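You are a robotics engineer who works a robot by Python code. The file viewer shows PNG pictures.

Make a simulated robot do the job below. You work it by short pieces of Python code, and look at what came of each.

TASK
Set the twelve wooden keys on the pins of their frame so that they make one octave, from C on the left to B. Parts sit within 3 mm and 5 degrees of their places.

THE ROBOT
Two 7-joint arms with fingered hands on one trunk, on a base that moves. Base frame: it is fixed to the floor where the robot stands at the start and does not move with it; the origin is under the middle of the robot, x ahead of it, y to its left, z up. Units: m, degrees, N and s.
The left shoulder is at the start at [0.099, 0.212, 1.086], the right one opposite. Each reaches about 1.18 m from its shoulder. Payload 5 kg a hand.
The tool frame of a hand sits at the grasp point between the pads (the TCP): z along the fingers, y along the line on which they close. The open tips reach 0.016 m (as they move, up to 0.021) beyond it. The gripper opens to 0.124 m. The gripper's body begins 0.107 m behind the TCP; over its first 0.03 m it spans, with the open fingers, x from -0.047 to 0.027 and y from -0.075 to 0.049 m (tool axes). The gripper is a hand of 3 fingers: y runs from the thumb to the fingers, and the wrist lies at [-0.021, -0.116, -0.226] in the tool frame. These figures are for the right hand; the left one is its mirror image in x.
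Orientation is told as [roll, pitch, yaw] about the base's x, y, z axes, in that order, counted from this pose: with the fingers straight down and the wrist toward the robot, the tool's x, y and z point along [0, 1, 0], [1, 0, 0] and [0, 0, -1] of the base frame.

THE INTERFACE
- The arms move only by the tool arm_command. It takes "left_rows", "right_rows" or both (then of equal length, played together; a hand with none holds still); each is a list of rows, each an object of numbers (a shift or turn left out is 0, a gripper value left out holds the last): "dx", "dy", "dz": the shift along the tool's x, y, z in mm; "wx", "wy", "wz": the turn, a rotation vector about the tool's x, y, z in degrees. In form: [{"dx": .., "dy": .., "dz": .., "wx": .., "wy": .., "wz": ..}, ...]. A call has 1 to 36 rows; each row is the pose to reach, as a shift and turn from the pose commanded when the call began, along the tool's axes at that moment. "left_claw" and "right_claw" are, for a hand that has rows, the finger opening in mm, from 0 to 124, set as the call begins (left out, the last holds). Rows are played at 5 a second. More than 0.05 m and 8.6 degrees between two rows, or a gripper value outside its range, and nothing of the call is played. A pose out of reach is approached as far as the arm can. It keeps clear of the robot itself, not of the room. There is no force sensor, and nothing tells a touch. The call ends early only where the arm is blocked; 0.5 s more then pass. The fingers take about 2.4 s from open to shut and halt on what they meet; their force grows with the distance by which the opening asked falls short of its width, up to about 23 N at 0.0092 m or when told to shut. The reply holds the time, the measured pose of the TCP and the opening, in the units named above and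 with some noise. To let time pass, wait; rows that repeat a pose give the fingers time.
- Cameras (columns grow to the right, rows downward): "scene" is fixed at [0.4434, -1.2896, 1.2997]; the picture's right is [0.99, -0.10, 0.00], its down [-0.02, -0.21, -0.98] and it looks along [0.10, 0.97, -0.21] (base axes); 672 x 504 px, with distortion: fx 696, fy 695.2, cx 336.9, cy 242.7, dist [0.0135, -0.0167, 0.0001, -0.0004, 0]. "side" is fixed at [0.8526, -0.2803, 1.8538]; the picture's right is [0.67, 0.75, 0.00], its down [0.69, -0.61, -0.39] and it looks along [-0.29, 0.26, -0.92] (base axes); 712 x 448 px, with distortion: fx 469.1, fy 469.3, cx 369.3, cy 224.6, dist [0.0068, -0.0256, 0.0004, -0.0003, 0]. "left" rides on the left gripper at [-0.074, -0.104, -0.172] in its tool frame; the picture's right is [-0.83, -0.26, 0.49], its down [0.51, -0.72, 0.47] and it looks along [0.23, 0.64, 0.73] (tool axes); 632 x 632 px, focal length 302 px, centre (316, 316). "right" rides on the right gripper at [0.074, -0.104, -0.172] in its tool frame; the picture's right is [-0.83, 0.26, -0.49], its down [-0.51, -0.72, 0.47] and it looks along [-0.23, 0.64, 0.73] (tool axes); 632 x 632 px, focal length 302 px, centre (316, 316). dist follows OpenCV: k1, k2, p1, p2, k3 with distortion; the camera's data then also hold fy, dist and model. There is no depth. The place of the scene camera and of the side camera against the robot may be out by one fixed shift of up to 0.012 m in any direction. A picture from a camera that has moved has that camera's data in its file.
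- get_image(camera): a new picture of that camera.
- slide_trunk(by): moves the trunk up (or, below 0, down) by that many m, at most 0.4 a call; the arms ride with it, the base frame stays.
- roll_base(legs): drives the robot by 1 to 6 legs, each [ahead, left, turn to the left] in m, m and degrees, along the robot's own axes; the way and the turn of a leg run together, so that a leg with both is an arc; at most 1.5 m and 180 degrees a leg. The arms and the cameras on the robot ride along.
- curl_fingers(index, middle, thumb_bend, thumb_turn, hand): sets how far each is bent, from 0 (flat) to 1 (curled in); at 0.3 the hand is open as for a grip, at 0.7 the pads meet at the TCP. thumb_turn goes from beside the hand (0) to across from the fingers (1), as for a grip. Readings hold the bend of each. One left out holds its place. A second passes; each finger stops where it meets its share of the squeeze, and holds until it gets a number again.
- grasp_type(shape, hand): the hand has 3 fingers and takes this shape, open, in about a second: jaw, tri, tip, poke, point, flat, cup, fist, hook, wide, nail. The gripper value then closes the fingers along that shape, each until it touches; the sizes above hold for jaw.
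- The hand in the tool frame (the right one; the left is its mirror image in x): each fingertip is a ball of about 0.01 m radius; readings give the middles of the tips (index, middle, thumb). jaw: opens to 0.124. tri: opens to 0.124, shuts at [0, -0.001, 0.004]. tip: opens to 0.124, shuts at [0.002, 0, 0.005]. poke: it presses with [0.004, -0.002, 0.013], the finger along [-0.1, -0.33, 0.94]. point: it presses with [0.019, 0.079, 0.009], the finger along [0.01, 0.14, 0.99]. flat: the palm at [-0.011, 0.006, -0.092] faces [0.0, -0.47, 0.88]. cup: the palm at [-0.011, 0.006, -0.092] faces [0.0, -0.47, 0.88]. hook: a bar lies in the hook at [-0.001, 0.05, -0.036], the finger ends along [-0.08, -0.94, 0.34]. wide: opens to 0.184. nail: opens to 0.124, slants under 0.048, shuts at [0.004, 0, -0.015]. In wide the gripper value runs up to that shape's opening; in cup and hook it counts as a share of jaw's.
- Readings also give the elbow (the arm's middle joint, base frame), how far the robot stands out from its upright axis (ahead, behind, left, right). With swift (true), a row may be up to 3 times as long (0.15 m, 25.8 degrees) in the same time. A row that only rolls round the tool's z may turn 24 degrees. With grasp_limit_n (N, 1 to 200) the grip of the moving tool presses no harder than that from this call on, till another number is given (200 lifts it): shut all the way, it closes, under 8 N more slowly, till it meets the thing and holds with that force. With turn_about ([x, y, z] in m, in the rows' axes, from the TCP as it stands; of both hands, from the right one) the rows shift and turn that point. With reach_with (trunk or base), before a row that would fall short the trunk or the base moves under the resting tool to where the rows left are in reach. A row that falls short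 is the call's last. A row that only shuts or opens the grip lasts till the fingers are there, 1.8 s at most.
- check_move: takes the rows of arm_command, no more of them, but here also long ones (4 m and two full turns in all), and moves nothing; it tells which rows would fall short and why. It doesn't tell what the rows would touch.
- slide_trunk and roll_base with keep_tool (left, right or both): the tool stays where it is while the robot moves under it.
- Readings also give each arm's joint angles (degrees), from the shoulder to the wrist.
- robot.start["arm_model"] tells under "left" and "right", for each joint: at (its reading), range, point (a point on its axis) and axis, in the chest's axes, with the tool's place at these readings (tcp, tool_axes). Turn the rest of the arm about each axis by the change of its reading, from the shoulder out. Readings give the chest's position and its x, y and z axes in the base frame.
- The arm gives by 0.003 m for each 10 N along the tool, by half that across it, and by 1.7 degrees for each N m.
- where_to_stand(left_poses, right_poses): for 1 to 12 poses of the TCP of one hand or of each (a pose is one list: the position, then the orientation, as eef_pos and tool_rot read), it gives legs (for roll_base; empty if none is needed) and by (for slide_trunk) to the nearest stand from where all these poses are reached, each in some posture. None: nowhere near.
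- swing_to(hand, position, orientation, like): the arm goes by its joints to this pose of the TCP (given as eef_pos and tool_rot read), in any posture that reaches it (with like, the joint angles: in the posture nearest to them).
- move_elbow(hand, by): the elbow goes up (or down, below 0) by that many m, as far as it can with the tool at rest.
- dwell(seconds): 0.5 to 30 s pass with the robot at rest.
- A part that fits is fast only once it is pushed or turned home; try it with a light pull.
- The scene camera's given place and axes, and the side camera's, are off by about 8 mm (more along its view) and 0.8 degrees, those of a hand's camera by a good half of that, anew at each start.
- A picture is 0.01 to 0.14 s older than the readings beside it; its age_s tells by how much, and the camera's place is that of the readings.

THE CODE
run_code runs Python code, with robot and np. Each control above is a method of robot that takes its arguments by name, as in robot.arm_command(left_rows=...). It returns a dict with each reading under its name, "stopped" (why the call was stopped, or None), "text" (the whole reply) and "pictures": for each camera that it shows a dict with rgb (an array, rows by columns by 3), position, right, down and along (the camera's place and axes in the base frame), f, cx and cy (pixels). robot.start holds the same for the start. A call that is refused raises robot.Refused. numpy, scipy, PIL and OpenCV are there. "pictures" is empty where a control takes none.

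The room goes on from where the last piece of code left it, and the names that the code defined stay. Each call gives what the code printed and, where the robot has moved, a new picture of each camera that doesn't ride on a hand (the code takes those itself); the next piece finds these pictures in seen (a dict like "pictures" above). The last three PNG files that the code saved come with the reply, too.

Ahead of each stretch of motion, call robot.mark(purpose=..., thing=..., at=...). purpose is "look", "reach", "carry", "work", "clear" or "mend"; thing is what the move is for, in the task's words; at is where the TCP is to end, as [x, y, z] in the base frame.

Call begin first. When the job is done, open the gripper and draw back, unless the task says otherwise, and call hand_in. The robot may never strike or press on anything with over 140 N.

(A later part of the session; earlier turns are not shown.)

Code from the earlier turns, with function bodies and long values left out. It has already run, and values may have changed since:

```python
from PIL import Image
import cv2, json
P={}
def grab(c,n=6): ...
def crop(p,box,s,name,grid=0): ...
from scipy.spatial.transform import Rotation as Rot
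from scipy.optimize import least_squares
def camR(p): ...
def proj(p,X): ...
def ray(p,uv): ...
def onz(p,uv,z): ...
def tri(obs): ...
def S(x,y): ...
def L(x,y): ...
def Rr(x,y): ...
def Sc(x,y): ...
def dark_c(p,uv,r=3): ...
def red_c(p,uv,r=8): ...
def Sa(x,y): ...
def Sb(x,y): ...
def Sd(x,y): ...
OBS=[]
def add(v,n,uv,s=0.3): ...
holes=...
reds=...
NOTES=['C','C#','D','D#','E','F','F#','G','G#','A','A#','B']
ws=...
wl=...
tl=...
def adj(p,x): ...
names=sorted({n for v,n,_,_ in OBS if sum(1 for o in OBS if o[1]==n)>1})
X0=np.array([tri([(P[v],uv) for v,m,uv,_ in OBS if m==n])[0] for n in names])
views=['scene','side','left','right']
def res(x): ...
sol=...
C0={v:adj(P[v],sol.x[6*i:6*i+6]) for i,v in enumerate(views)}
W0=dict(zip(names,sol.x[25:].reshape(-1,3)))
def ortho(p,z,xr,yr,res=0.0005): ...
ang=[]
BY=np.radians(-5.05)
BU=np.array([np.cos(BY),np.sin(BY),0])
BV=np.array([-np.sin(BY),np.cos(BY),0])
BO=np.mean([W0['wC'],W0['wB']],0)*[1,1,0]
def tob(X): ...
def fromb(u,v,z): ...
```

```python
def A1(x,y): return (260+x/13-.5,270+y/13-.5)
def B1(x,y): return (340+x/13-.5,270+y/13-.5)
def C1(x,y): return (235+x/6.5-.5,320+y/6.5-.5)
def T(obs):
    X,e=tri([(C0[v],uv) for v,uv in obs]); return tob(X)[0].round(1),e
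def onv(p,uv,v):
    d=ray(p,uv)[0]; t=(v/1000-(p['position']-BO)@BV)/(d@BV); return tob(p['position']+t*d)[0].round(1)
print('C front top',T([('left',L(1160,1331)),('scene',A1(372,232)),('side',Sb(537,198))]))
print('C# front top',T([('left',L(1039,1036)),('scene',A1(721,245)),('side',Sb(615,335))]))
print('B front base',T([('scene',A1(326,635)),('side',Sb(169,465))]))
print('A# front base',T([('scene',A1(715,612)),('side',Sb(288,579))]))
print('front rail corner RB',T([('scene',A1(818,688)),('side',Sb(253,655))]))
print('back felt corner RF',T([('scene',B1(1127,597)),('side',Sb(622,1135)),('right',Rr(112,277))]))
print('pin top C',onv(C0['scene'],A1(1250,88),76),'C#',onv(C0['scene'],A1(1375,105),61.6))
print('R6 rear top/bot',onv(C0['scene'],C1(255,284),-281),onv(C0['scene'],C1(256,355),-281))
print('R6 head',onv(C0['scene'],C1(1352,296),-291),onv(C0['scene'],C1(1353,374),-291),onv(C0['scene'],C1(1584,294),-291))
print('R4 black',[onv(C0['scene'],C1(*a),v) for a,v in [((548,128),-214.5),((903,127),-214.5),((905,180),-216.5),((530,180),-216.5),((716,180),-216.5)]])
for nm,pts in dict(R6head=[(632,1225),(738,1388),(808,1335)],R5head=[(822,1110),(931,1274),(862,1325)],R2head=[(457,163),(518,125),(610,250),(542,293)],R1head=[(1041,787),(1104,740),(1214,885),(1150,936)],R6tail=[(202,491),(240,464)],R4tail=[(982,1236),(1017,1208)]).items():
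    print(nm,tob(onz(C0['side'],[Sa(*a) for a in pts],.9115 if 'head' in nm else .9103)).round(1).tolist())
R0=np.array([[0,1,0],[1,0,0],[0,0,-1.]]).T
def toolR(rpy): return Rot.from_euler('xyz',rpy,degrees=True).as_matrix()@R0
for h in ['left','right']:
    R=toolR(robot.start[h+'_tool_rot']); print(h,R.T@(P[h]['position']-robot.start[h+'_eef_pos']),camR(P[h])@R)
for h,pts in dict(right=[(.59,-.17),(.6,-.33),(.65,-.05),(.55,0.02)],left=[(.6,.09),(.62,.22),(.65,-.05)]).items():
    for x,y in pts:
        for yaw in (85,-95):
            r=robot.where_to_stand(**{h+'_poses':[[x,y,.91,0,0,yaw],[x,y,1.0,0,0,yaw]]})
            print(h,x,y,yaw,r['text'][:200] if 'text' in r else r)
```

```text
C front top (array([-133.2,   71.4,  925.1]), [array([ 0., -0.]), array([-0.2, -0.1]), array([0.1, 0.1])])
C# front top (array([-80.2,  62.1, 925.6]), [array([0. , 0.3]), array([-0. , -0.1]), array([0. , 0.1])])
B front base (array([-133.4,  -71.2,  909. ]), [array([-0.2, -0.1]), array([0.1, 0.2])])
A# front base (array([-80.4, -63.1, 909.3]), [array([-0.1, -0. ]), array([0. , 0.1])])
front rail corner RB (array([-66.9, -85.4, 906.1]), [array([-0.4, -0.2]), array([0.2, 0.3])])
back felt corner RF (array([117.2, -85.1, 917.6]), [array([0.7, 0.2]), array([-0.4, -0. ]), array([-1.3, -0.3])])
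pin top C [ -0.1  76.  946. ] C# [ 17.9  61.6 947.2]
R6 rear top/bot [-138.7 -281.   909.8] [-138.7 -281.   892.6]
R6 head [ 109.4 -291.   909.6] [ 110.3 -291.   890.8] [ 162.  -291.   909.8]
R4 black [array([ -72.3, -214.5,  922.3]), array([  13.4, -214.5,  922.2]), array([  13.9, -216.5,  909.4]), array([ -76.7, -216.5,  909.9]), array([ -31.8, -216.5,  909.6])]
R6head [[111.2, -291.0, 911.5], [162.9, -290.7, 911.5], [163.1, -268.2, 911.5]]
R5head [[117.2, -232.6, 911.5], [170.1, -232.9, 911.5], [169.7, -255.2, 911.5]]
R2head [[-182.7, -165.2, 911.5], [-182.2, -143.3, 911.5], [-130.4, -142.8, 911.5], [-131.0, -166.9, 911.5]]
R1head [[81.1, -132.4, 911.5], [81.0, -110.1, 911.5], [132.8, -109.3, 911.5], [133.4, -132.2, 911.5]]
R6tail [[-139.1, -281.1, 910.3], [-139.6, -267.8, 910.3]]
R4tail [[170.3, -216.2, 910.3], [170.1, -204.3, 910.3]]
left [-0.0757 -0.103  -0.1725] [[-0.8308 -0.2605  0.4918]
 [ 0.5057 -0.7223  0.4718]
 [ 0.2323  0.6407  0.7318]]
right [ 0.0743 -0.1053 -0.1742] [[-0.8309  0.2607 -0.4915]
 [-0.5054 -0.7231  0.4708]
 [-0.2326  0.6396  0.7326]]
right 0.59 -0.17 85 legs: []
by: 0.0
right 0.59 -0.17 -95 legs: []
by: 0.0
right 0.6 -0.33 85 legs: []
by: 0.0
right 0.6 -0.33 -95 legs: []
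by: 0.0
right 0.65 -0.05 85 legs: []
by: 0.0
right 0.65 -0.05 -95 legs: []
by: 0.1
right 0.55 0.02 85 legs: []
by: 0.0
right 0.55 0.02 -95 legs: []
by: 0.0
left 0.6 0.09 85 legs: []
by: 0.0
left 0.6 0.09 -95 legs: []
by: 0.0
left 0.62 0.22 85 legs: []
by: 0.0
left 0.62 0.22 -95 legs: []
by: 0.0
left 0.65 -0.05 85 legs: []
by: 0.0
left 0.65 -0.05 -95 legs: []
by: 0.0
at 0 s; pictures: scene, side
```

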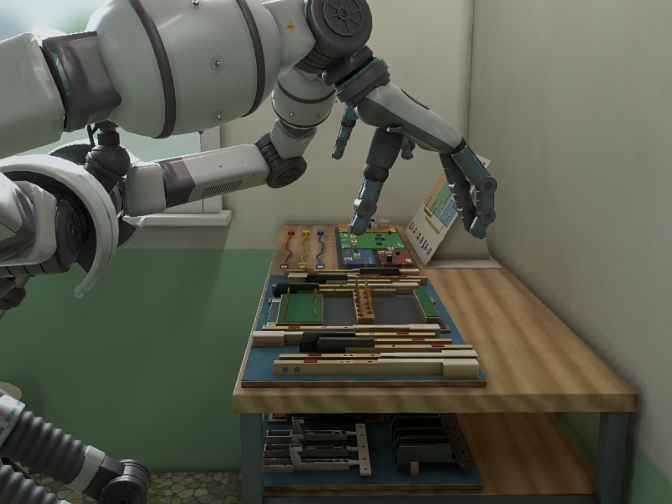

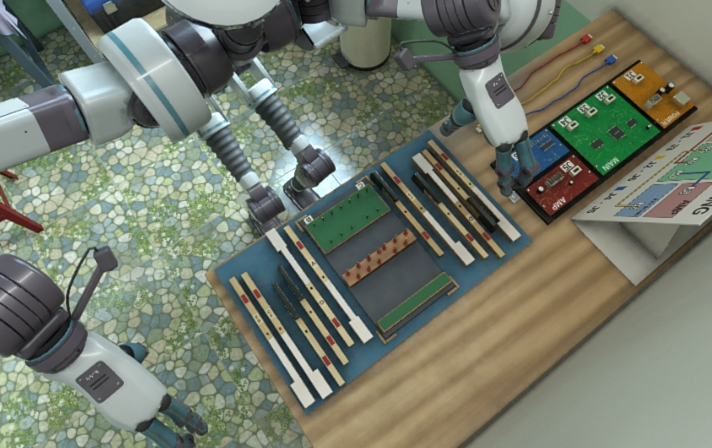

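```python
CMD={h:(np.array(robot.start[h+'_eef_pos']),toolR(robot.start[h+'_tool_rot'])) for h in['left','right']}
def row(h,pos,R):
    p0,Ra=CMD[h]; d=Ra.T@(np.array(pos)-p0)*1000; w=Rot.from_matrix(Ra.T@R).as_rotvec(degrees=True)
    return dict(dx=float(d[0]),dy=float(d[1]),dz=float(d[2]),wx=float(w[0]),wy=float(w[1]),wz=float(w[2]))
def chk(h,poses):
    r=robot.check_move(**{h+'_rows':[row(h,p,toolR([0,0,y])) for p,y in poses]}); return r['text']
for h,seqs in dict(right=[
   [(fromb(-45,-275,980),-95),(fromb(-45,-275,910),-95),(fromb(-45,-275,980),-95),(fromb(0,-150,980),-5),(fromb(60,-76,980),85),(fromb(60,-76,945),85)],
   [(fromb(-75,-120,980),85),(fromb(-75,-120,910),85),(fromb(-75,-120,980),85),(fromb(0,-80,980),-5),(fromb(60,-48,980),-95),(fromb(60,-48,945),-95)],
   [(fromb(-75,-120,980),-95),(fromb(-75,-120,910),-95)],
   [(fromb(-75,143,980),85),(fromb(-75,143,910),85),(fromb(-75,270,910),85)],
   [(fromb(-75,143,980),-95),(fromb(-75,143,910),-95),(fromb(-75,270,910),-95)],
   ],left=[
   [(fromb(-60,270,980),85),(fromb(-60,270,910),85),(fromb(-60,270,980),85),(fromb(0,150,980),-5),(fromb(60,18,980),-95),(fromb(60,18,945),-95)],
   [(fromb(-75,143,980),-95),(fromb(-75,143,910),-95),(fromb(-75,143,980),-95),(fromb(0,100,980),-5),(fromb(60,76,980),85),(fromb(60,76,945),85)],
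   [(fromb(-75,-120,980),-95),(fromb(-75,-120,910),-95),(fromb(-75,-270,910),-95)],
   [(fromb(-75,-120,980),85),(fromb(-75,-120,910),85),(fromb(-75,-270,910),85)],
   ]).items():
    for s in seqs: print(h,chk(h,s)); print()
```

```text
right every row is in reach
right fingertips at the last pose, as now bent (base frame): [[0.674, -0.063, 0.942], [0.699, -0.065, 0.941], [0.67, -0.207, 0.944]]

right right hand would fall short: row 5, 6 (row 5: joint 2, 6 at its end (1 is at the shoulder); short by 0.02 m and 26.0 degrees; another posture of the arm reaches the last pose; with reach_with the robot looks for a place from which the rows are in reach)
right fingertips at the last pose, as now bent (base frame): [[0.681, -0.178, 0.942], [0.657, -0.177, 0.941], [0.685, -0.035, 0.944]]

right right hand would fall short: row 2 (row 2: joint 2, 7 at its end (1 is at the shoulder); short by 0.07 m and 1.0 degrees; another posture of the arm reaches the last pose; with reach_with the robot looks for a place from which the rows are in reach)
right fingertips at the last pose, as now bent (base frame): [[0.54, -0.238, 0.907], [0.515, -0.237, 0.906], [0.544, -0.095, 0.909]]

right right hand would fall short: row 3 (row 3: joint 2 at its end (1 is at the shoulder); short by 0.112 m and 0.0 degrees; the last pose is in reach with the trunk moved by 0.05 m; with reach_with the robot looks for a place from which the rows are in reach)
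right fingertips at the last pose, as now bent (base frame): [[0.57, 0.293, 0.907], [0.595, 0.292, 0.906], [0.566, 0.15, 0.909]]

right right hand would fall short: row 1, 2, 3 (row 1: joint 2, 6 at its end (1 is at the shoulder); short by 0.204 m and 33.0 degrees; the last pose is in reach with the trunk moved by 0.1 m; with reach_with the robot looks for a place from which the rows are in reach)
right fingertips at the last pose, as now bent (base frame): [[0.576, 0.15, 0.907], [0.551, 0.152, 0.906], [0.579, 0.294, 0.909]]

left every row is in reach
left fingertips at the last pose, as now bent (base frame): [[0.672, -0.112, 0.942], [0.697, -0.114, 0.941], [0.693, 0.03, 0.944]]

left every row is in reach
left fingertips at the last pose, as now bent (base frame): [[0.707, 0.086, 0.942], [0.682, 0.088, 0.941], [0.686, -0.056, 0.944]]

left every row is in reach
left fingertips at the last pose, as now bent (base frame): [[0.513, -0.387, 0.907], [0.538, -0.389, 0.906], [0.534, -0.245, 0.909]]

left left hand would fall short: row 3 (row 3: joint 2, 7 at its end (1 is at the shoulder); short by 0.021 m and 0.0 degrees; another posture of the arm reaches the last pose; with reach_with the robot looks for a place from which the rows are in reach)
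left fingertips at the last pose, as now bent (base frame): [[0.543, -0.247, 0.907], [0.518, -0.245, 0.906], [0.522, -0.389, 0.909]]
at 0 s; pictures: scene, side
```

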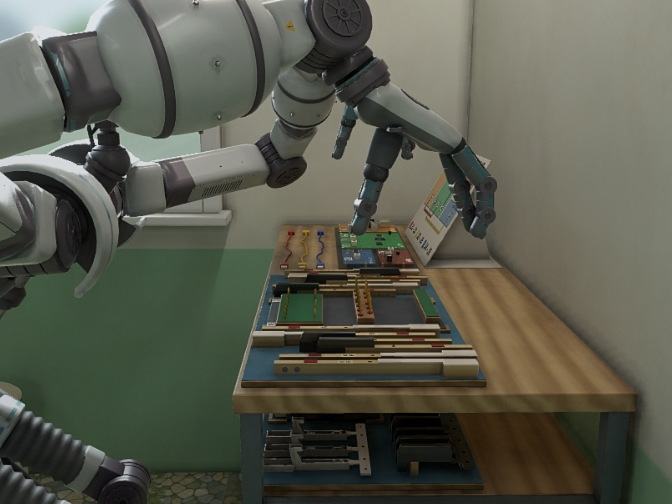

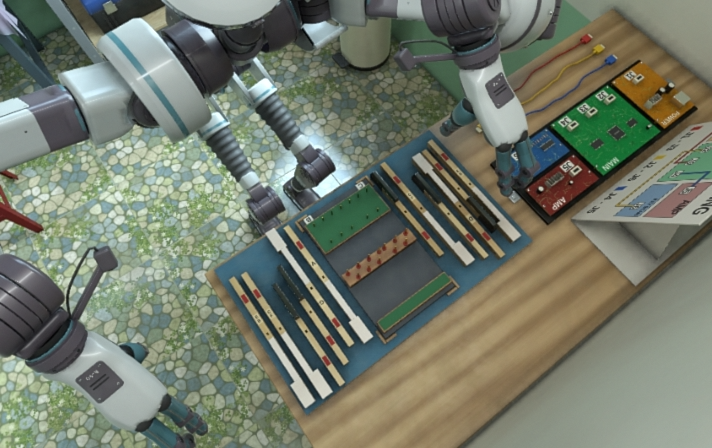

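```python
import time
t=time.time()
rs=[robot.get_image(camera='left') for i in range(20)]
print(time.time()-t, rs[0].keys())
print(rs[0]['text'])
pp=np.array([r['pictures']['left']['position'] for r in rs]); print(pp.mean(0),pp.std(0)*1000)
aa=np.array([r['pictures']['left']['along'] for r in rs]); print(aa.mean(0),np.degrees(aa.std(0)))
if 'left_eef_pos' in rs[0]:
    e=np.array([r['left_eef_pos'] for r in rs]); print(e.mean(0),e.std(0)*1000)
    e=np.array([r['left_tool_rot'] for r in rs]); print(e.mean(0),e.std(0))
    e=np.array([r['left_fingertips'] for r in rs]); print(e.mean(0),e.std(0)*1000)
    e=np.array([r['left_joint angles'] for r in rs]); print(e.mean(0),e.std(0))
    for r in rs[:4]:
        R=toolR(r['left_tool_rot']);p=r['pictures']['left']; print(R.T@(p['position']-r['left_eef_pos'])*1000)
print(onz(C0['side'],[(622,10),(711,85),(206,271),(520,447)],.88))
print(onz(C0['scene'],[(281,226),(497,260),(637,393)],.88))
```

```text
10.118561506271362 dict_keys(['stopped', 'text', 'taken', 'pictures'])
taken
[0.5688 0.0435 1.3535] [0. 0. 0.]
[ 0.6411  0.2311 -0.7318] [0. 0. 0.]
[[ 0.5386  0.9453  0.88  ]
 [ 0.8494  0.9065  0.88  ]
 [ 0.3996 -0.3474  0.88  ]
 [ 1.0797 -0.1015  0.88  ]]
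[[ 0.5127  0.8998  0.88  ]
 [ 1.0485  0.3894  0.88  ]
 [ 0.9783 -0.4123  0.88  ]]
at 0 s; pictures: none, as the robot has not moved
```

```python
from scipy.interpolate import PchipInterpolator
CQ={h:np.r_[robot.start[h+'_eef_pos'],robot.start[h+'_tool_rot']].astype(float) for h in['left','right']}
LOG=[]; LAST={}
def plan(h,wps,step=0.035,astep=8.0,nmin=2,ease=True):
    Q=np.array([CQ[h]]+[np.array(w,float) for w in wps])
    def dist(D): return np.maximum(np.linalg.norm(D[:,:3],axis=1)/step,np.linalg.norm(D[:,3:],axis=1)/astep)
    s=np.r_[0,np.cumsum(np.maximum(dist(np.diff(Q,axis=0)),1e-3)**0.7)]
    f=PchipInterpolator(s,Q) if len(Q)>2 else (lambda t:Q[0]+np.outer(t/s[-1],Q[1]-Q[0]))
    D=f(np.linspace(0,s[-1],600)); c=np.r_[0,np.cumsum(dist(np.diff(D,axis=0)))]; Ltot=c[-1]
    n=max(nmin,int(np.ceil(Ltot)))
    while True:
        w=np.ones(n)
        if ease and n>=3: w[0]=.5; w[-1]=.35
        if ease and n>=5: w[1]=.85; w[-2]=.7
        if Ltot/w.sum()<=1.0: break
        n+=1
    t=np.cumsum(w)/w.sum()*Ltot
    out=np.array([np.interp(t,c+np.arange(600)*1e-12,D[:,j]) for j in range(6)]).T; out[-1]=Q[-1]
    return out
def rows_of(h,qs):
    CMD[h]=(CQ[h][:3].copy(),toolR(CQ[h][3:])); return [row(h,q[:3],toolR(q[3:])) for q in qs]
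def play(hq,claw={},quiet=False,**kw):
    n=max(len(q) for q in hq.values()); a={}
    for h,q in hq.items():
        q=list(q)+[q[-1]]*(n-len(q)); a[h+'_rows']=rows_of(h,q)
    c=robot.check_move(**a)['text']
    if 'every row is in reach' not in c and not kw.pop('force',False): raise RuntimeError(c)
    for h,v in claw.items():
        if v is not None: a[h+'_claw']=v
    r=robot.arm_command(**a,**kw)
    for h,q in hq.items(): CQ[h]=np.array(q[-1],float)
    LAST.update(r); LOG.append(({h:CQ[h].copy() for h in CQ},{k:v for k,v in r.items() if k!='pictures'}))
    for h in hq:
        print(h,'t',r['time_s'],'rows',n,'stopped',r['stopped'],'err mm',((np.array(r[h+'_eef_pos'])-CQ[h][:3])*1000).round(1),'deg',(np.array(r[h+'_tool_rot'])-CQ[h][3:]).round(2),'open',r[h+'_gripper_width'])
        if not quiet: print('  tips',r[h+'_fingertips'],'joints',r[h+'_joint angles'],'elbow',r[h+'_elbow'])
    if r['stopped']: print(r['text'])
    return r
def go(h,wps,claw=None,step=0.035,astep=8.0,nmin=2,ease=True,**kw):
    return play({h:plan(h,wps,step,astep,nmin,ease)},{h:claw},**kw)
def bq(u,v,z,yaw,roll=0,pitch=0): return np.r_[fromb(u,v,z),roll,pitch,yaw]
YN=-95.05; YP=84.95
robot.mark(purpose='reach',thing='black key',at=fromb(-97,110,922).tolist())
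r=go('left',[bq(-90,115,1005,-35)],claw=16,nmin=12)
print(r['text']); print(r['pictures'].keys())
V={}
def snap(name,c,n=3):
    p=grab(c,n); p['cam']=c; p['cq']={h:CQ[h].copy() for h in CQ}; p['rd']={k:v for k,v in LAST.items() if k not in('pictures','text')}; V[name]=p; return p
p=snap('l1','left'); s=snap('s1','scene'); snap('d1','side')
R=toolR(r['left_tool_rot']); print(R.T@(p['position']-r['left_eef_pos'])*1000, toolR(CQ['left'][3:]).T@(p['position']-CQ['left'][:3])*1000)
crop(s,(270,150,390,270),9,'a.png',10); crop(p,(0,0,632,632),2,'b.png',20)
```

```text
left t 2.8 rows 12 stopped None err mm [ 0.6 -0.2  1.6] deg [-0.1  0.   0.3] open 0.0158
  tips [[-0.0072, 0.0168, 0.0045], [0.0154, 0.0181, 0.0038], [-0.0002, -0.0188, 0.0048]] joints [118.0, 50.3, -57.5, 138.4, 77.3, -88.0, 50.0] elbow [0.4256, 0.5598, 1.0637]
time_s: 2.8
left_eef_pos: [0.5448, 0.0688, 1.0066]
left_tool_rot: [-0.1, 0.0, -34.7]
left_gripper_width: 0.0158
left_shape: jaw
left_bend: [0.65, 0.65, 0.65, 1.0]
left_fingertips: [[-0.0072, 0.0168, 0.0045], [0.0154, 0.0181, 0.0038], [-0.0002, -0.0188, 0.0048]]
left_joint angles: [118.0, 50.3, -57.5, 138.4, 77.3, -88.0, 50.0]
left_elbow: [0.4256, 0.5598, 1.0637]
right_eef_pos: [0.6356, -0.4719, 1.1446]
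right_tool_rot: [0.0, -0.1, 0.1]
right_gripper_width: 0.1238
right_shape: jaw
right_bend: [0.3, 0.3, 0.3, 0.97]
right_fingertips: [[0.0094, 0.0715, 0.0036], [-0.0171, 0.0718, 0.0054], [-0.0003, -0.0713, 0.0011]]
right_joint angles: [38.8, 109.0, 19.5, 111.3, 99.4, -69.6, 28.4]
right_elbow: [0.1246, -0.6601, 1.2597]
left joints allow a turn about the tool's z of: [220.0, -120.0]
trunk travel left (down, up): [-0.275, 0.288]
robot x, y, heading: [0.0002, 0.0012, 0.1]
stands out: [0.73, 0.297, 0.65, 0.751]
chest position: [0.0824, -0.0001, 1.1007]
chest axes: [[0.8092, 0.0002, -0.5876], [-0.0001, 1.0, 0.0002], [0.5876, -0.0001, 0.8092]]
dict_keys([])
[ -74.0411 -102.8057 -172.271 ] [ -74.1335 -101.838  -174.    ]
at 3 s; pictures: scene, side, a.png, b.png
```

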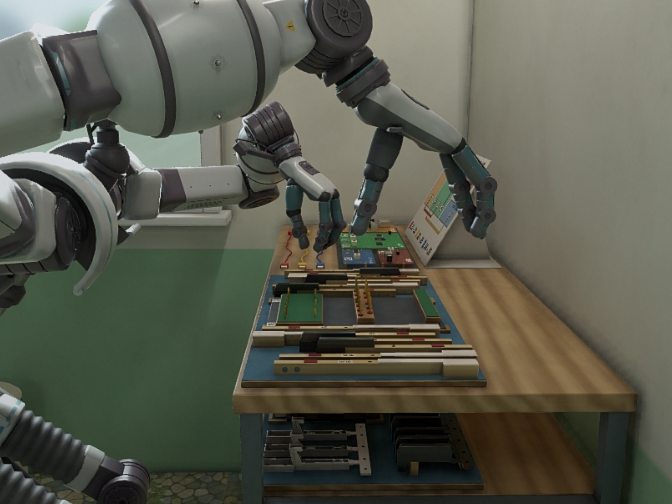

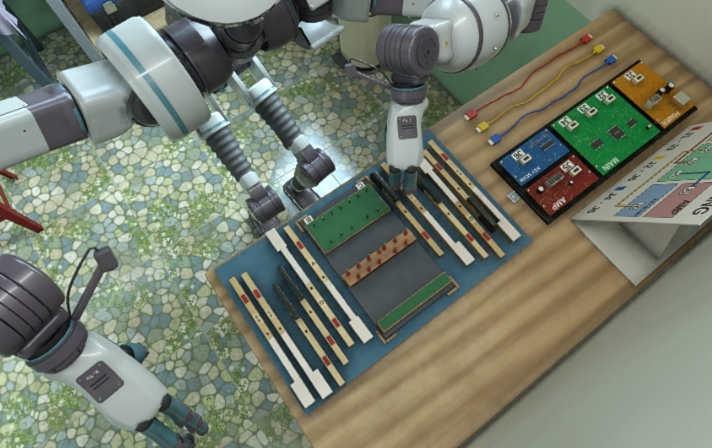

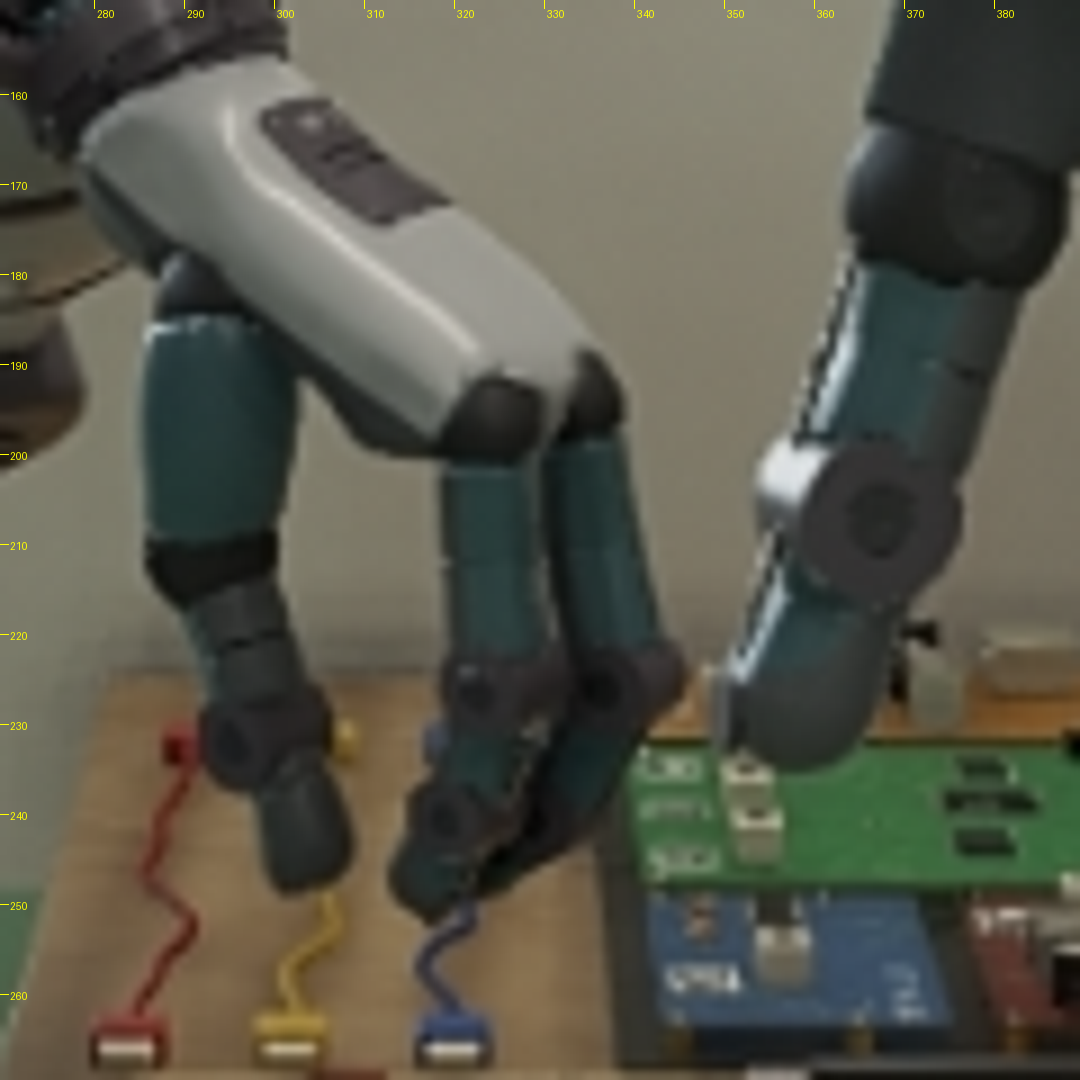

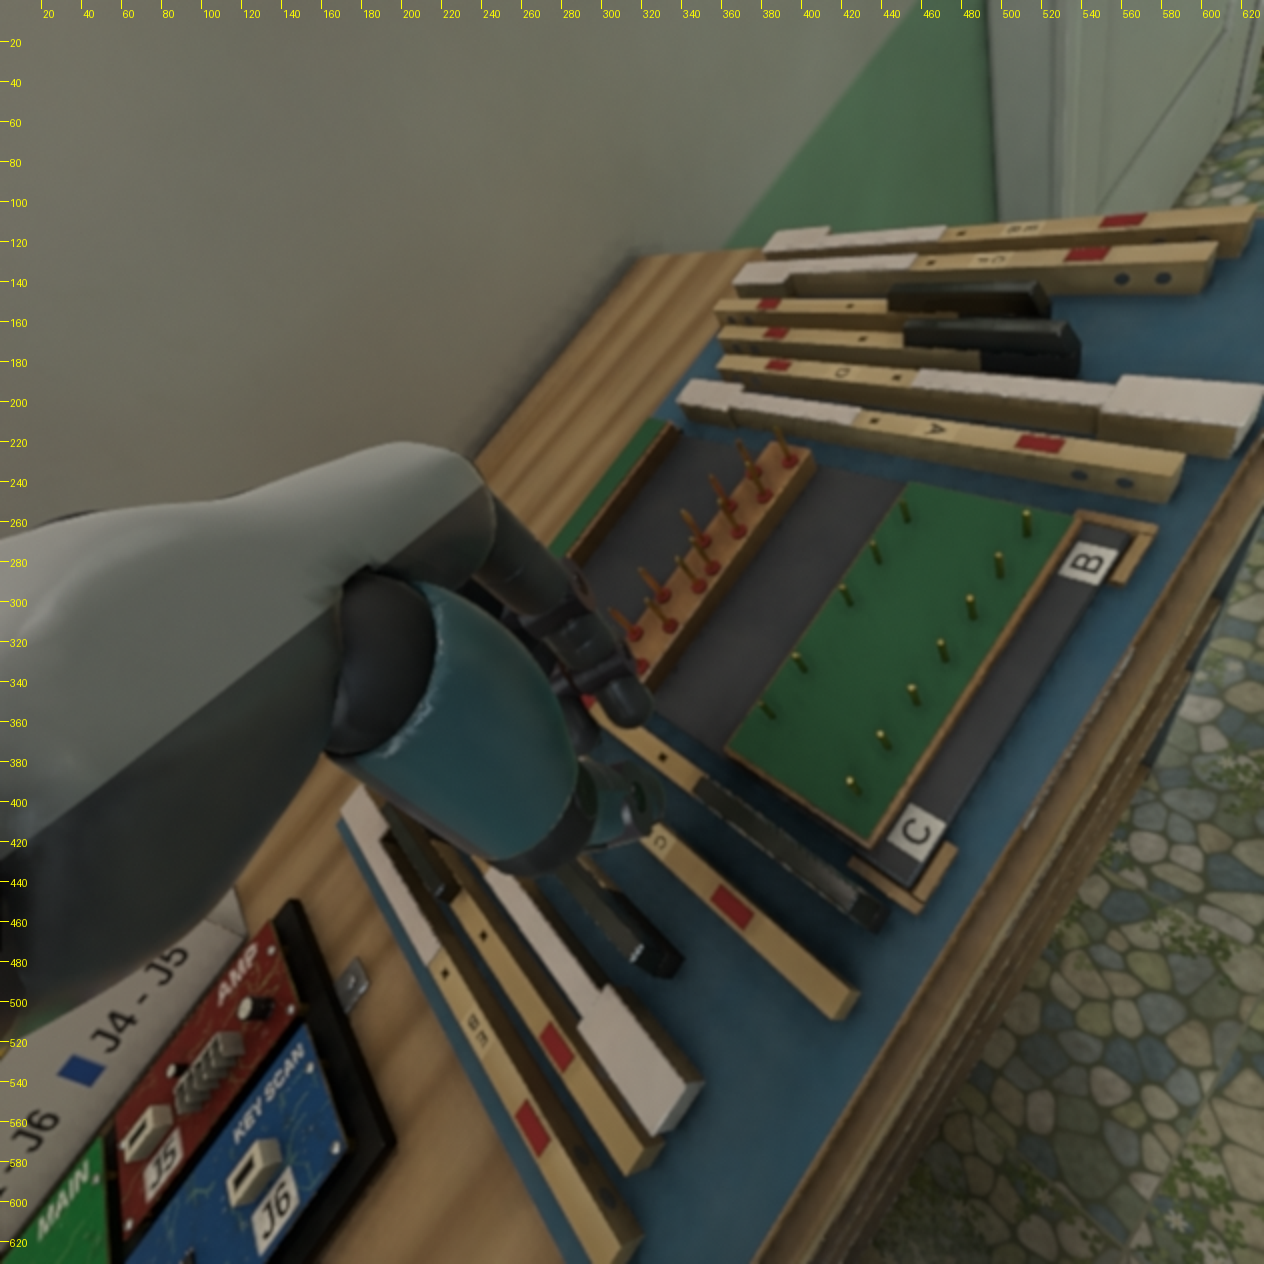

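```python
from PIL import ImageDraw
MOUNT={'left':sol.x[12:18].copy(),'right':sol.x[18:24].copy()}
# mount correction in camera axes
for h in MOUNT: MOUNT[h][:3]=camR(P[h])@MOUNT[h][:3]
def adjc(p,x):
    q=dict(p); R=camR(p); R2=Rot.from_rotvec(np.radians(x[3:6])).as_matrix()@R
    q['position']=p['position']+R.T@x[:3]/1000; q['right'],q['down'],q['along']=R2; return q
def show(p,box,s,name,pts=(),segs=(),gain=1.0):
    a=np.clip(p['rgb'].astype(float)*gain,0,255).astype(np.uint8)
    im=Image.fromarray(a).crop(box); im=im.resize((int(im.width*s),int(im.height*s)),Image.BICUBIC); d=ImageDraw.Draw(im)
    f=lambda uv:((uv[0]+.5-box[0])*s,(uv[1]+.5-box[1])*s)
    for X in pts:
        x,y=f(proj(p,X)[0] if len(X)==3 else X); d.ellipse([x-2,y-2,x+2,y+2],outline=(0,255,255) if len(X)==3 else (255,0,255))
    for a,b in segs:
        if min((a-p['position'])@p['along'],(b-p['position'])@p['along'])>0.01: d.line([f(proj(p,a)[0]),f(proj(p,b)[0])],fill=(0,255,255))
    im.save(name)
pl=adjc(V['l1'],MOUNT['left'])
VB=dict(zip(NOTES,[76.1,61.6,47.3,33.3,18.7,5.3,-8.1,-21.7,-35.4,-48.6,-62.3,-76.1]))
WH=['C','D','E','F','G','A','B']
VF={n:(71.3-WH.index(n)*71.3/3 if n in WH else VB[n]) for n in NOTES}
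pts=[]
for n in NOTES:
    u=0 if n in WH else 17.9; uf=-133.3 if n in WH else -80.3
    pts+=[fromb(u,VB[n],917.2),fromb(u,VB[n],946.5),fromb(uf,VF[n],908.8),fromb(uf,VF[n],925.4)]
show(pl,(295,200,425,350),9,'a.png',pts,gain=1.6); show(pl,(360,235,550,425),7,'b.png',pts,gain=1.8)
show(pl,(270,330,470,520),7,'c.png',[W0[k] for k in W0],gain=2)
```

```text
at 3 s; pictures: a.png, b.png, c.png
```

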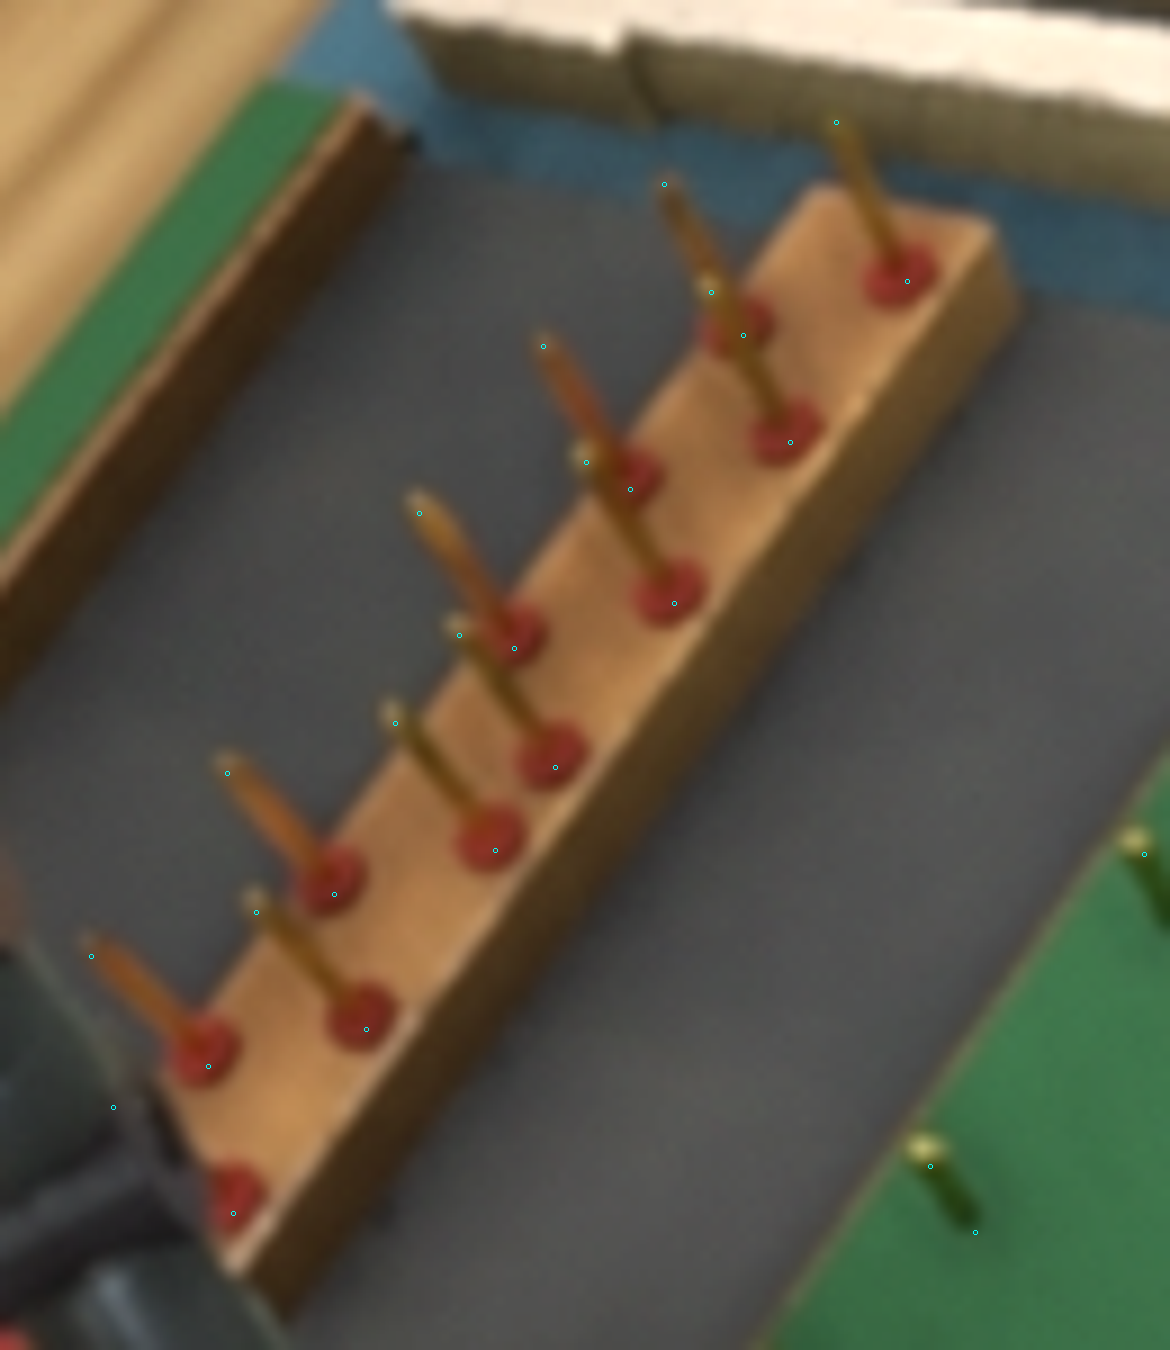

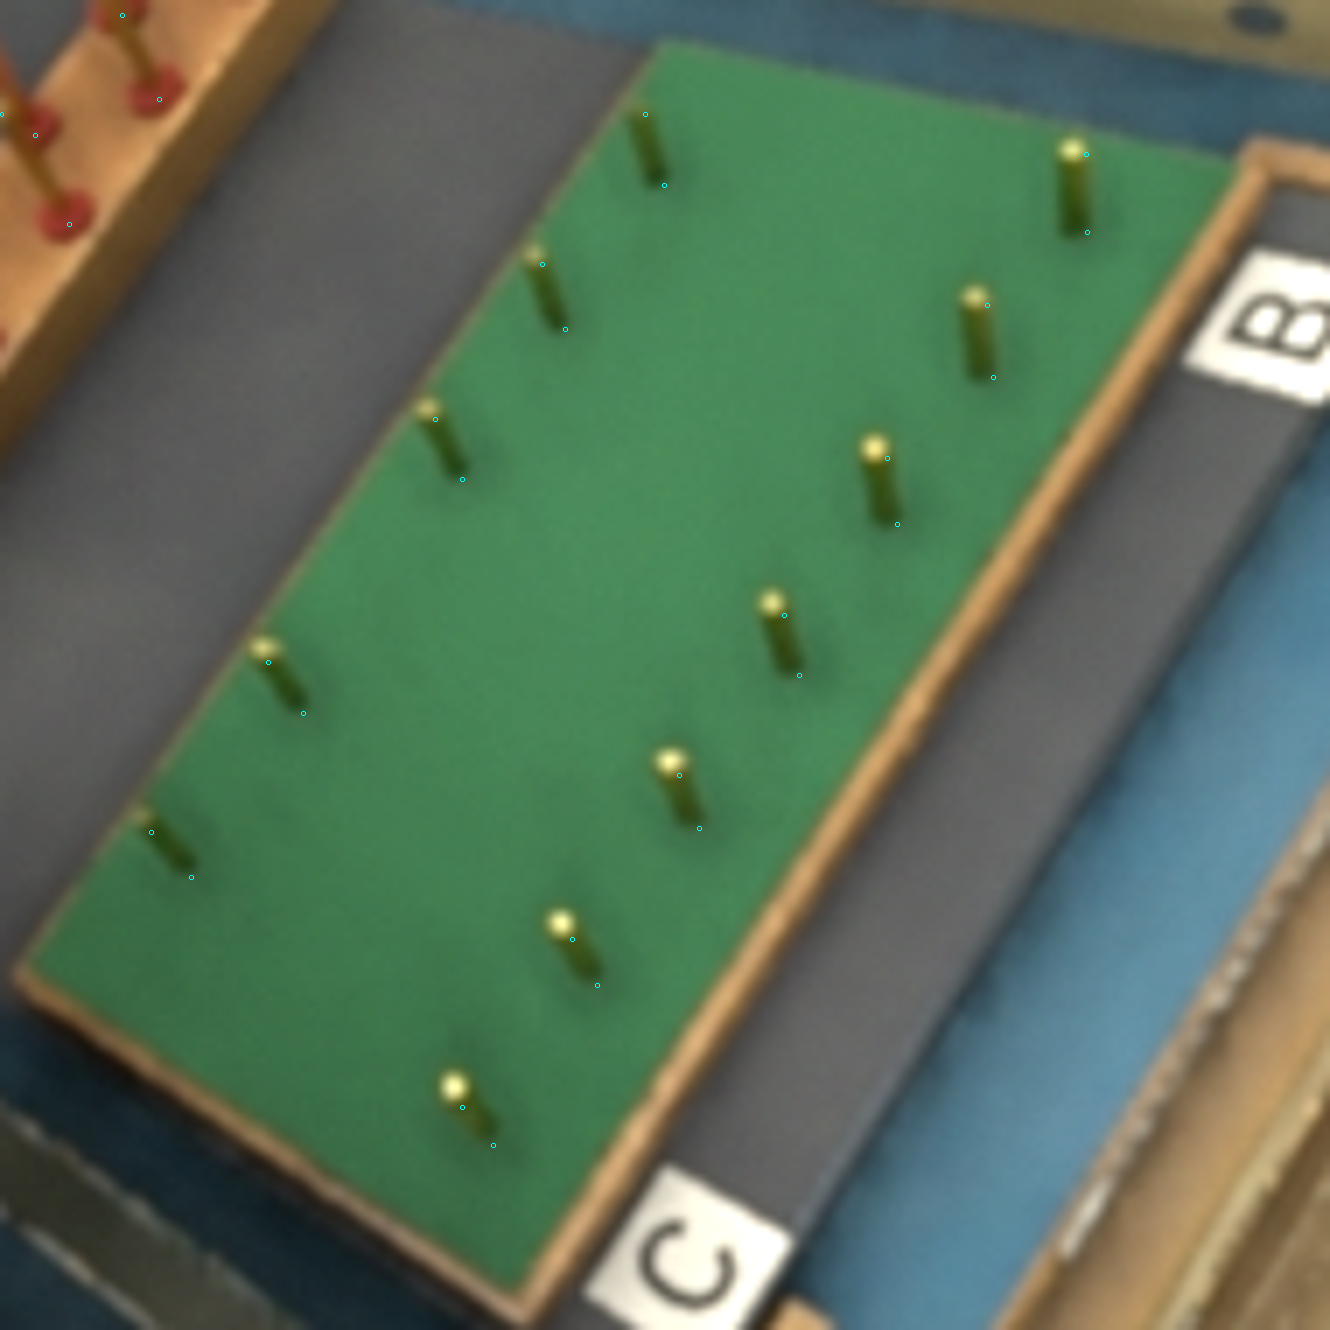

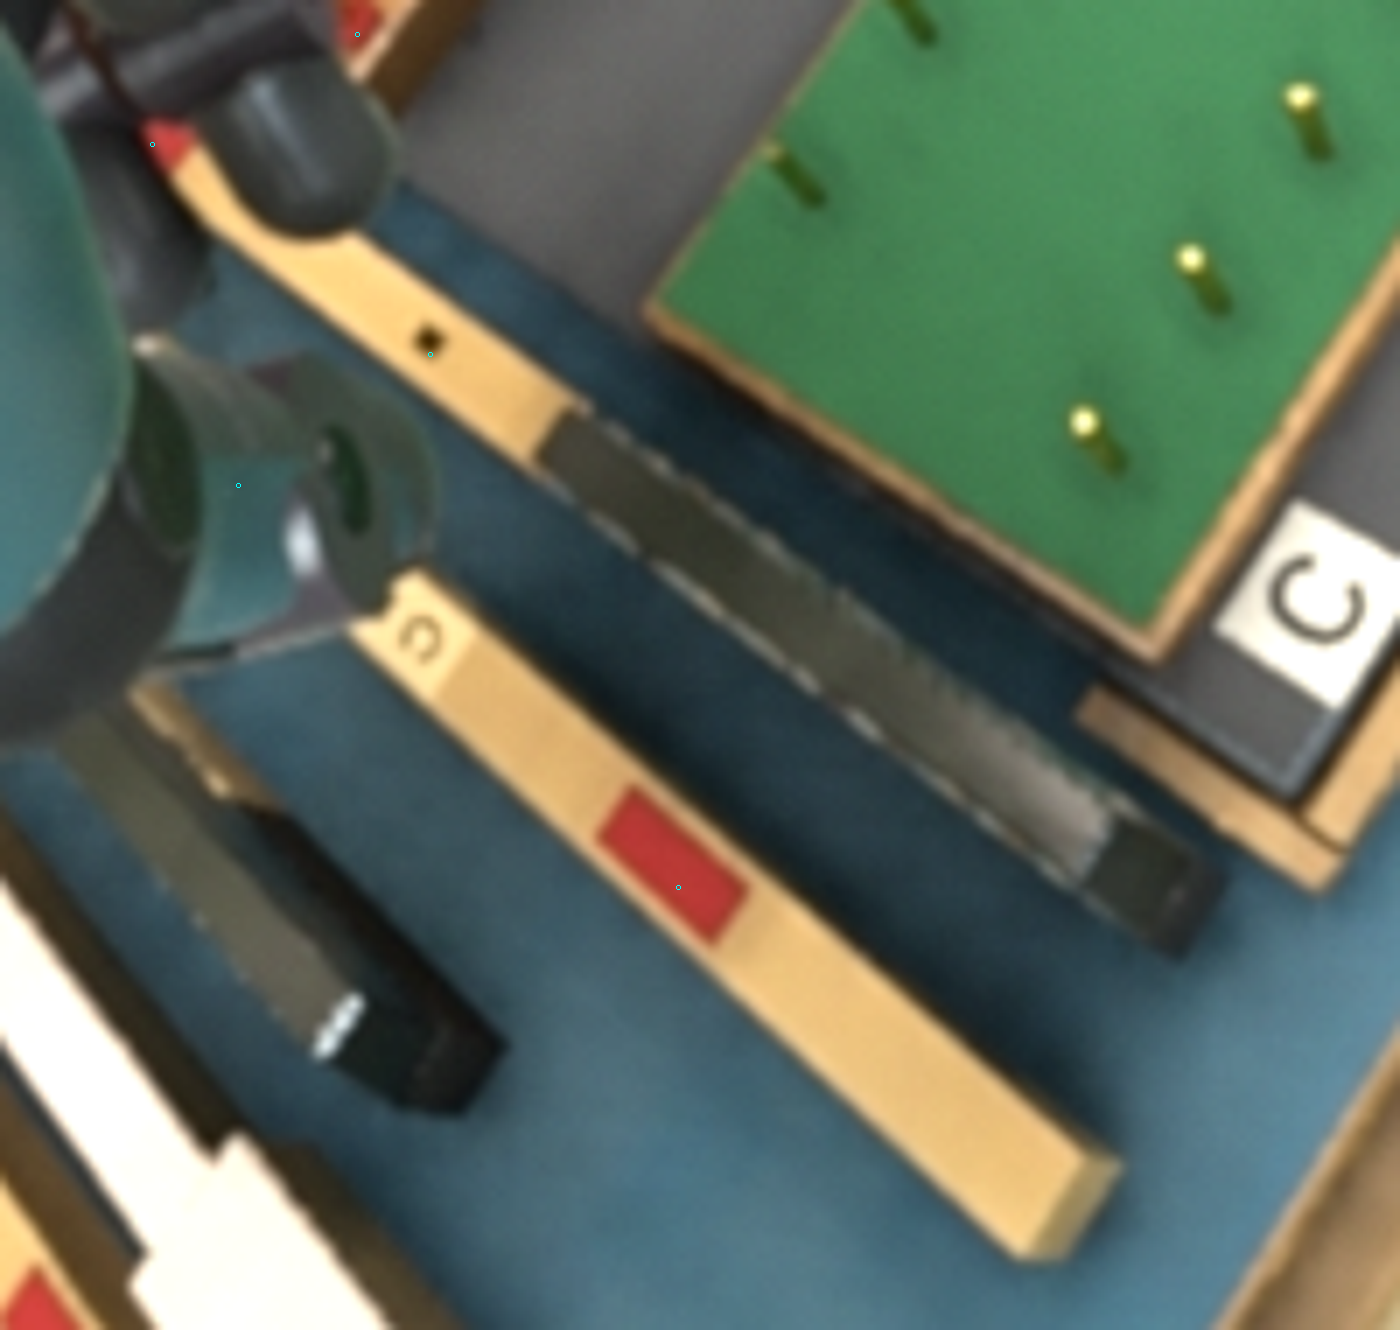

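```python
r=go('left',[bq(-97,110,952,YN)])
p=snap('l2','left'); s=snap('s2','scene'); snap('d2','side')
R=toolR(r['left_tool_rot']); print(R.T@(p['position']-r['left_eef_pos'])*1000, toolR(CQ['left'][3:]).T@(p['position']-CQ['left'][:3])*1000)
pl=adjc(p,MOUNT['left'])
show(pl,(0,0,632,632),2.2,'a.png',pts+[W0[k] for k in W0],gain=1.5)
tips=[CQ['left'][:3]+toolR(CQ['left'][3:])@np.array(t) for t in r['left_fingertips']]
show(adj(s,sol.x[:6]),(270,210,370,310),10,'b.png',tips,gain=1.5)
```

```text
left t 5.2 rows 10 stopped None err mm [1.9 0.  1.3] deg [ 0.3  -0.2   0.35] open 0.0159
  tips [[-0.0077, 0.0181, 0.0046], [0.0154, 0.0181, 0.0038], [-0.0002, -0.0188, 0.0048]] joints [106.8, 49.3, -54.4, 126.4, 104.6, -78.9, -19.7] elbow [0.4214, 0.5571, 0.9958]
[ -72.9312 -102.8073 -170.0441] [ -72.5915 -103.1603 -170.6   ]
at 5 s; pictures: scene, side, a.png, b.png
```

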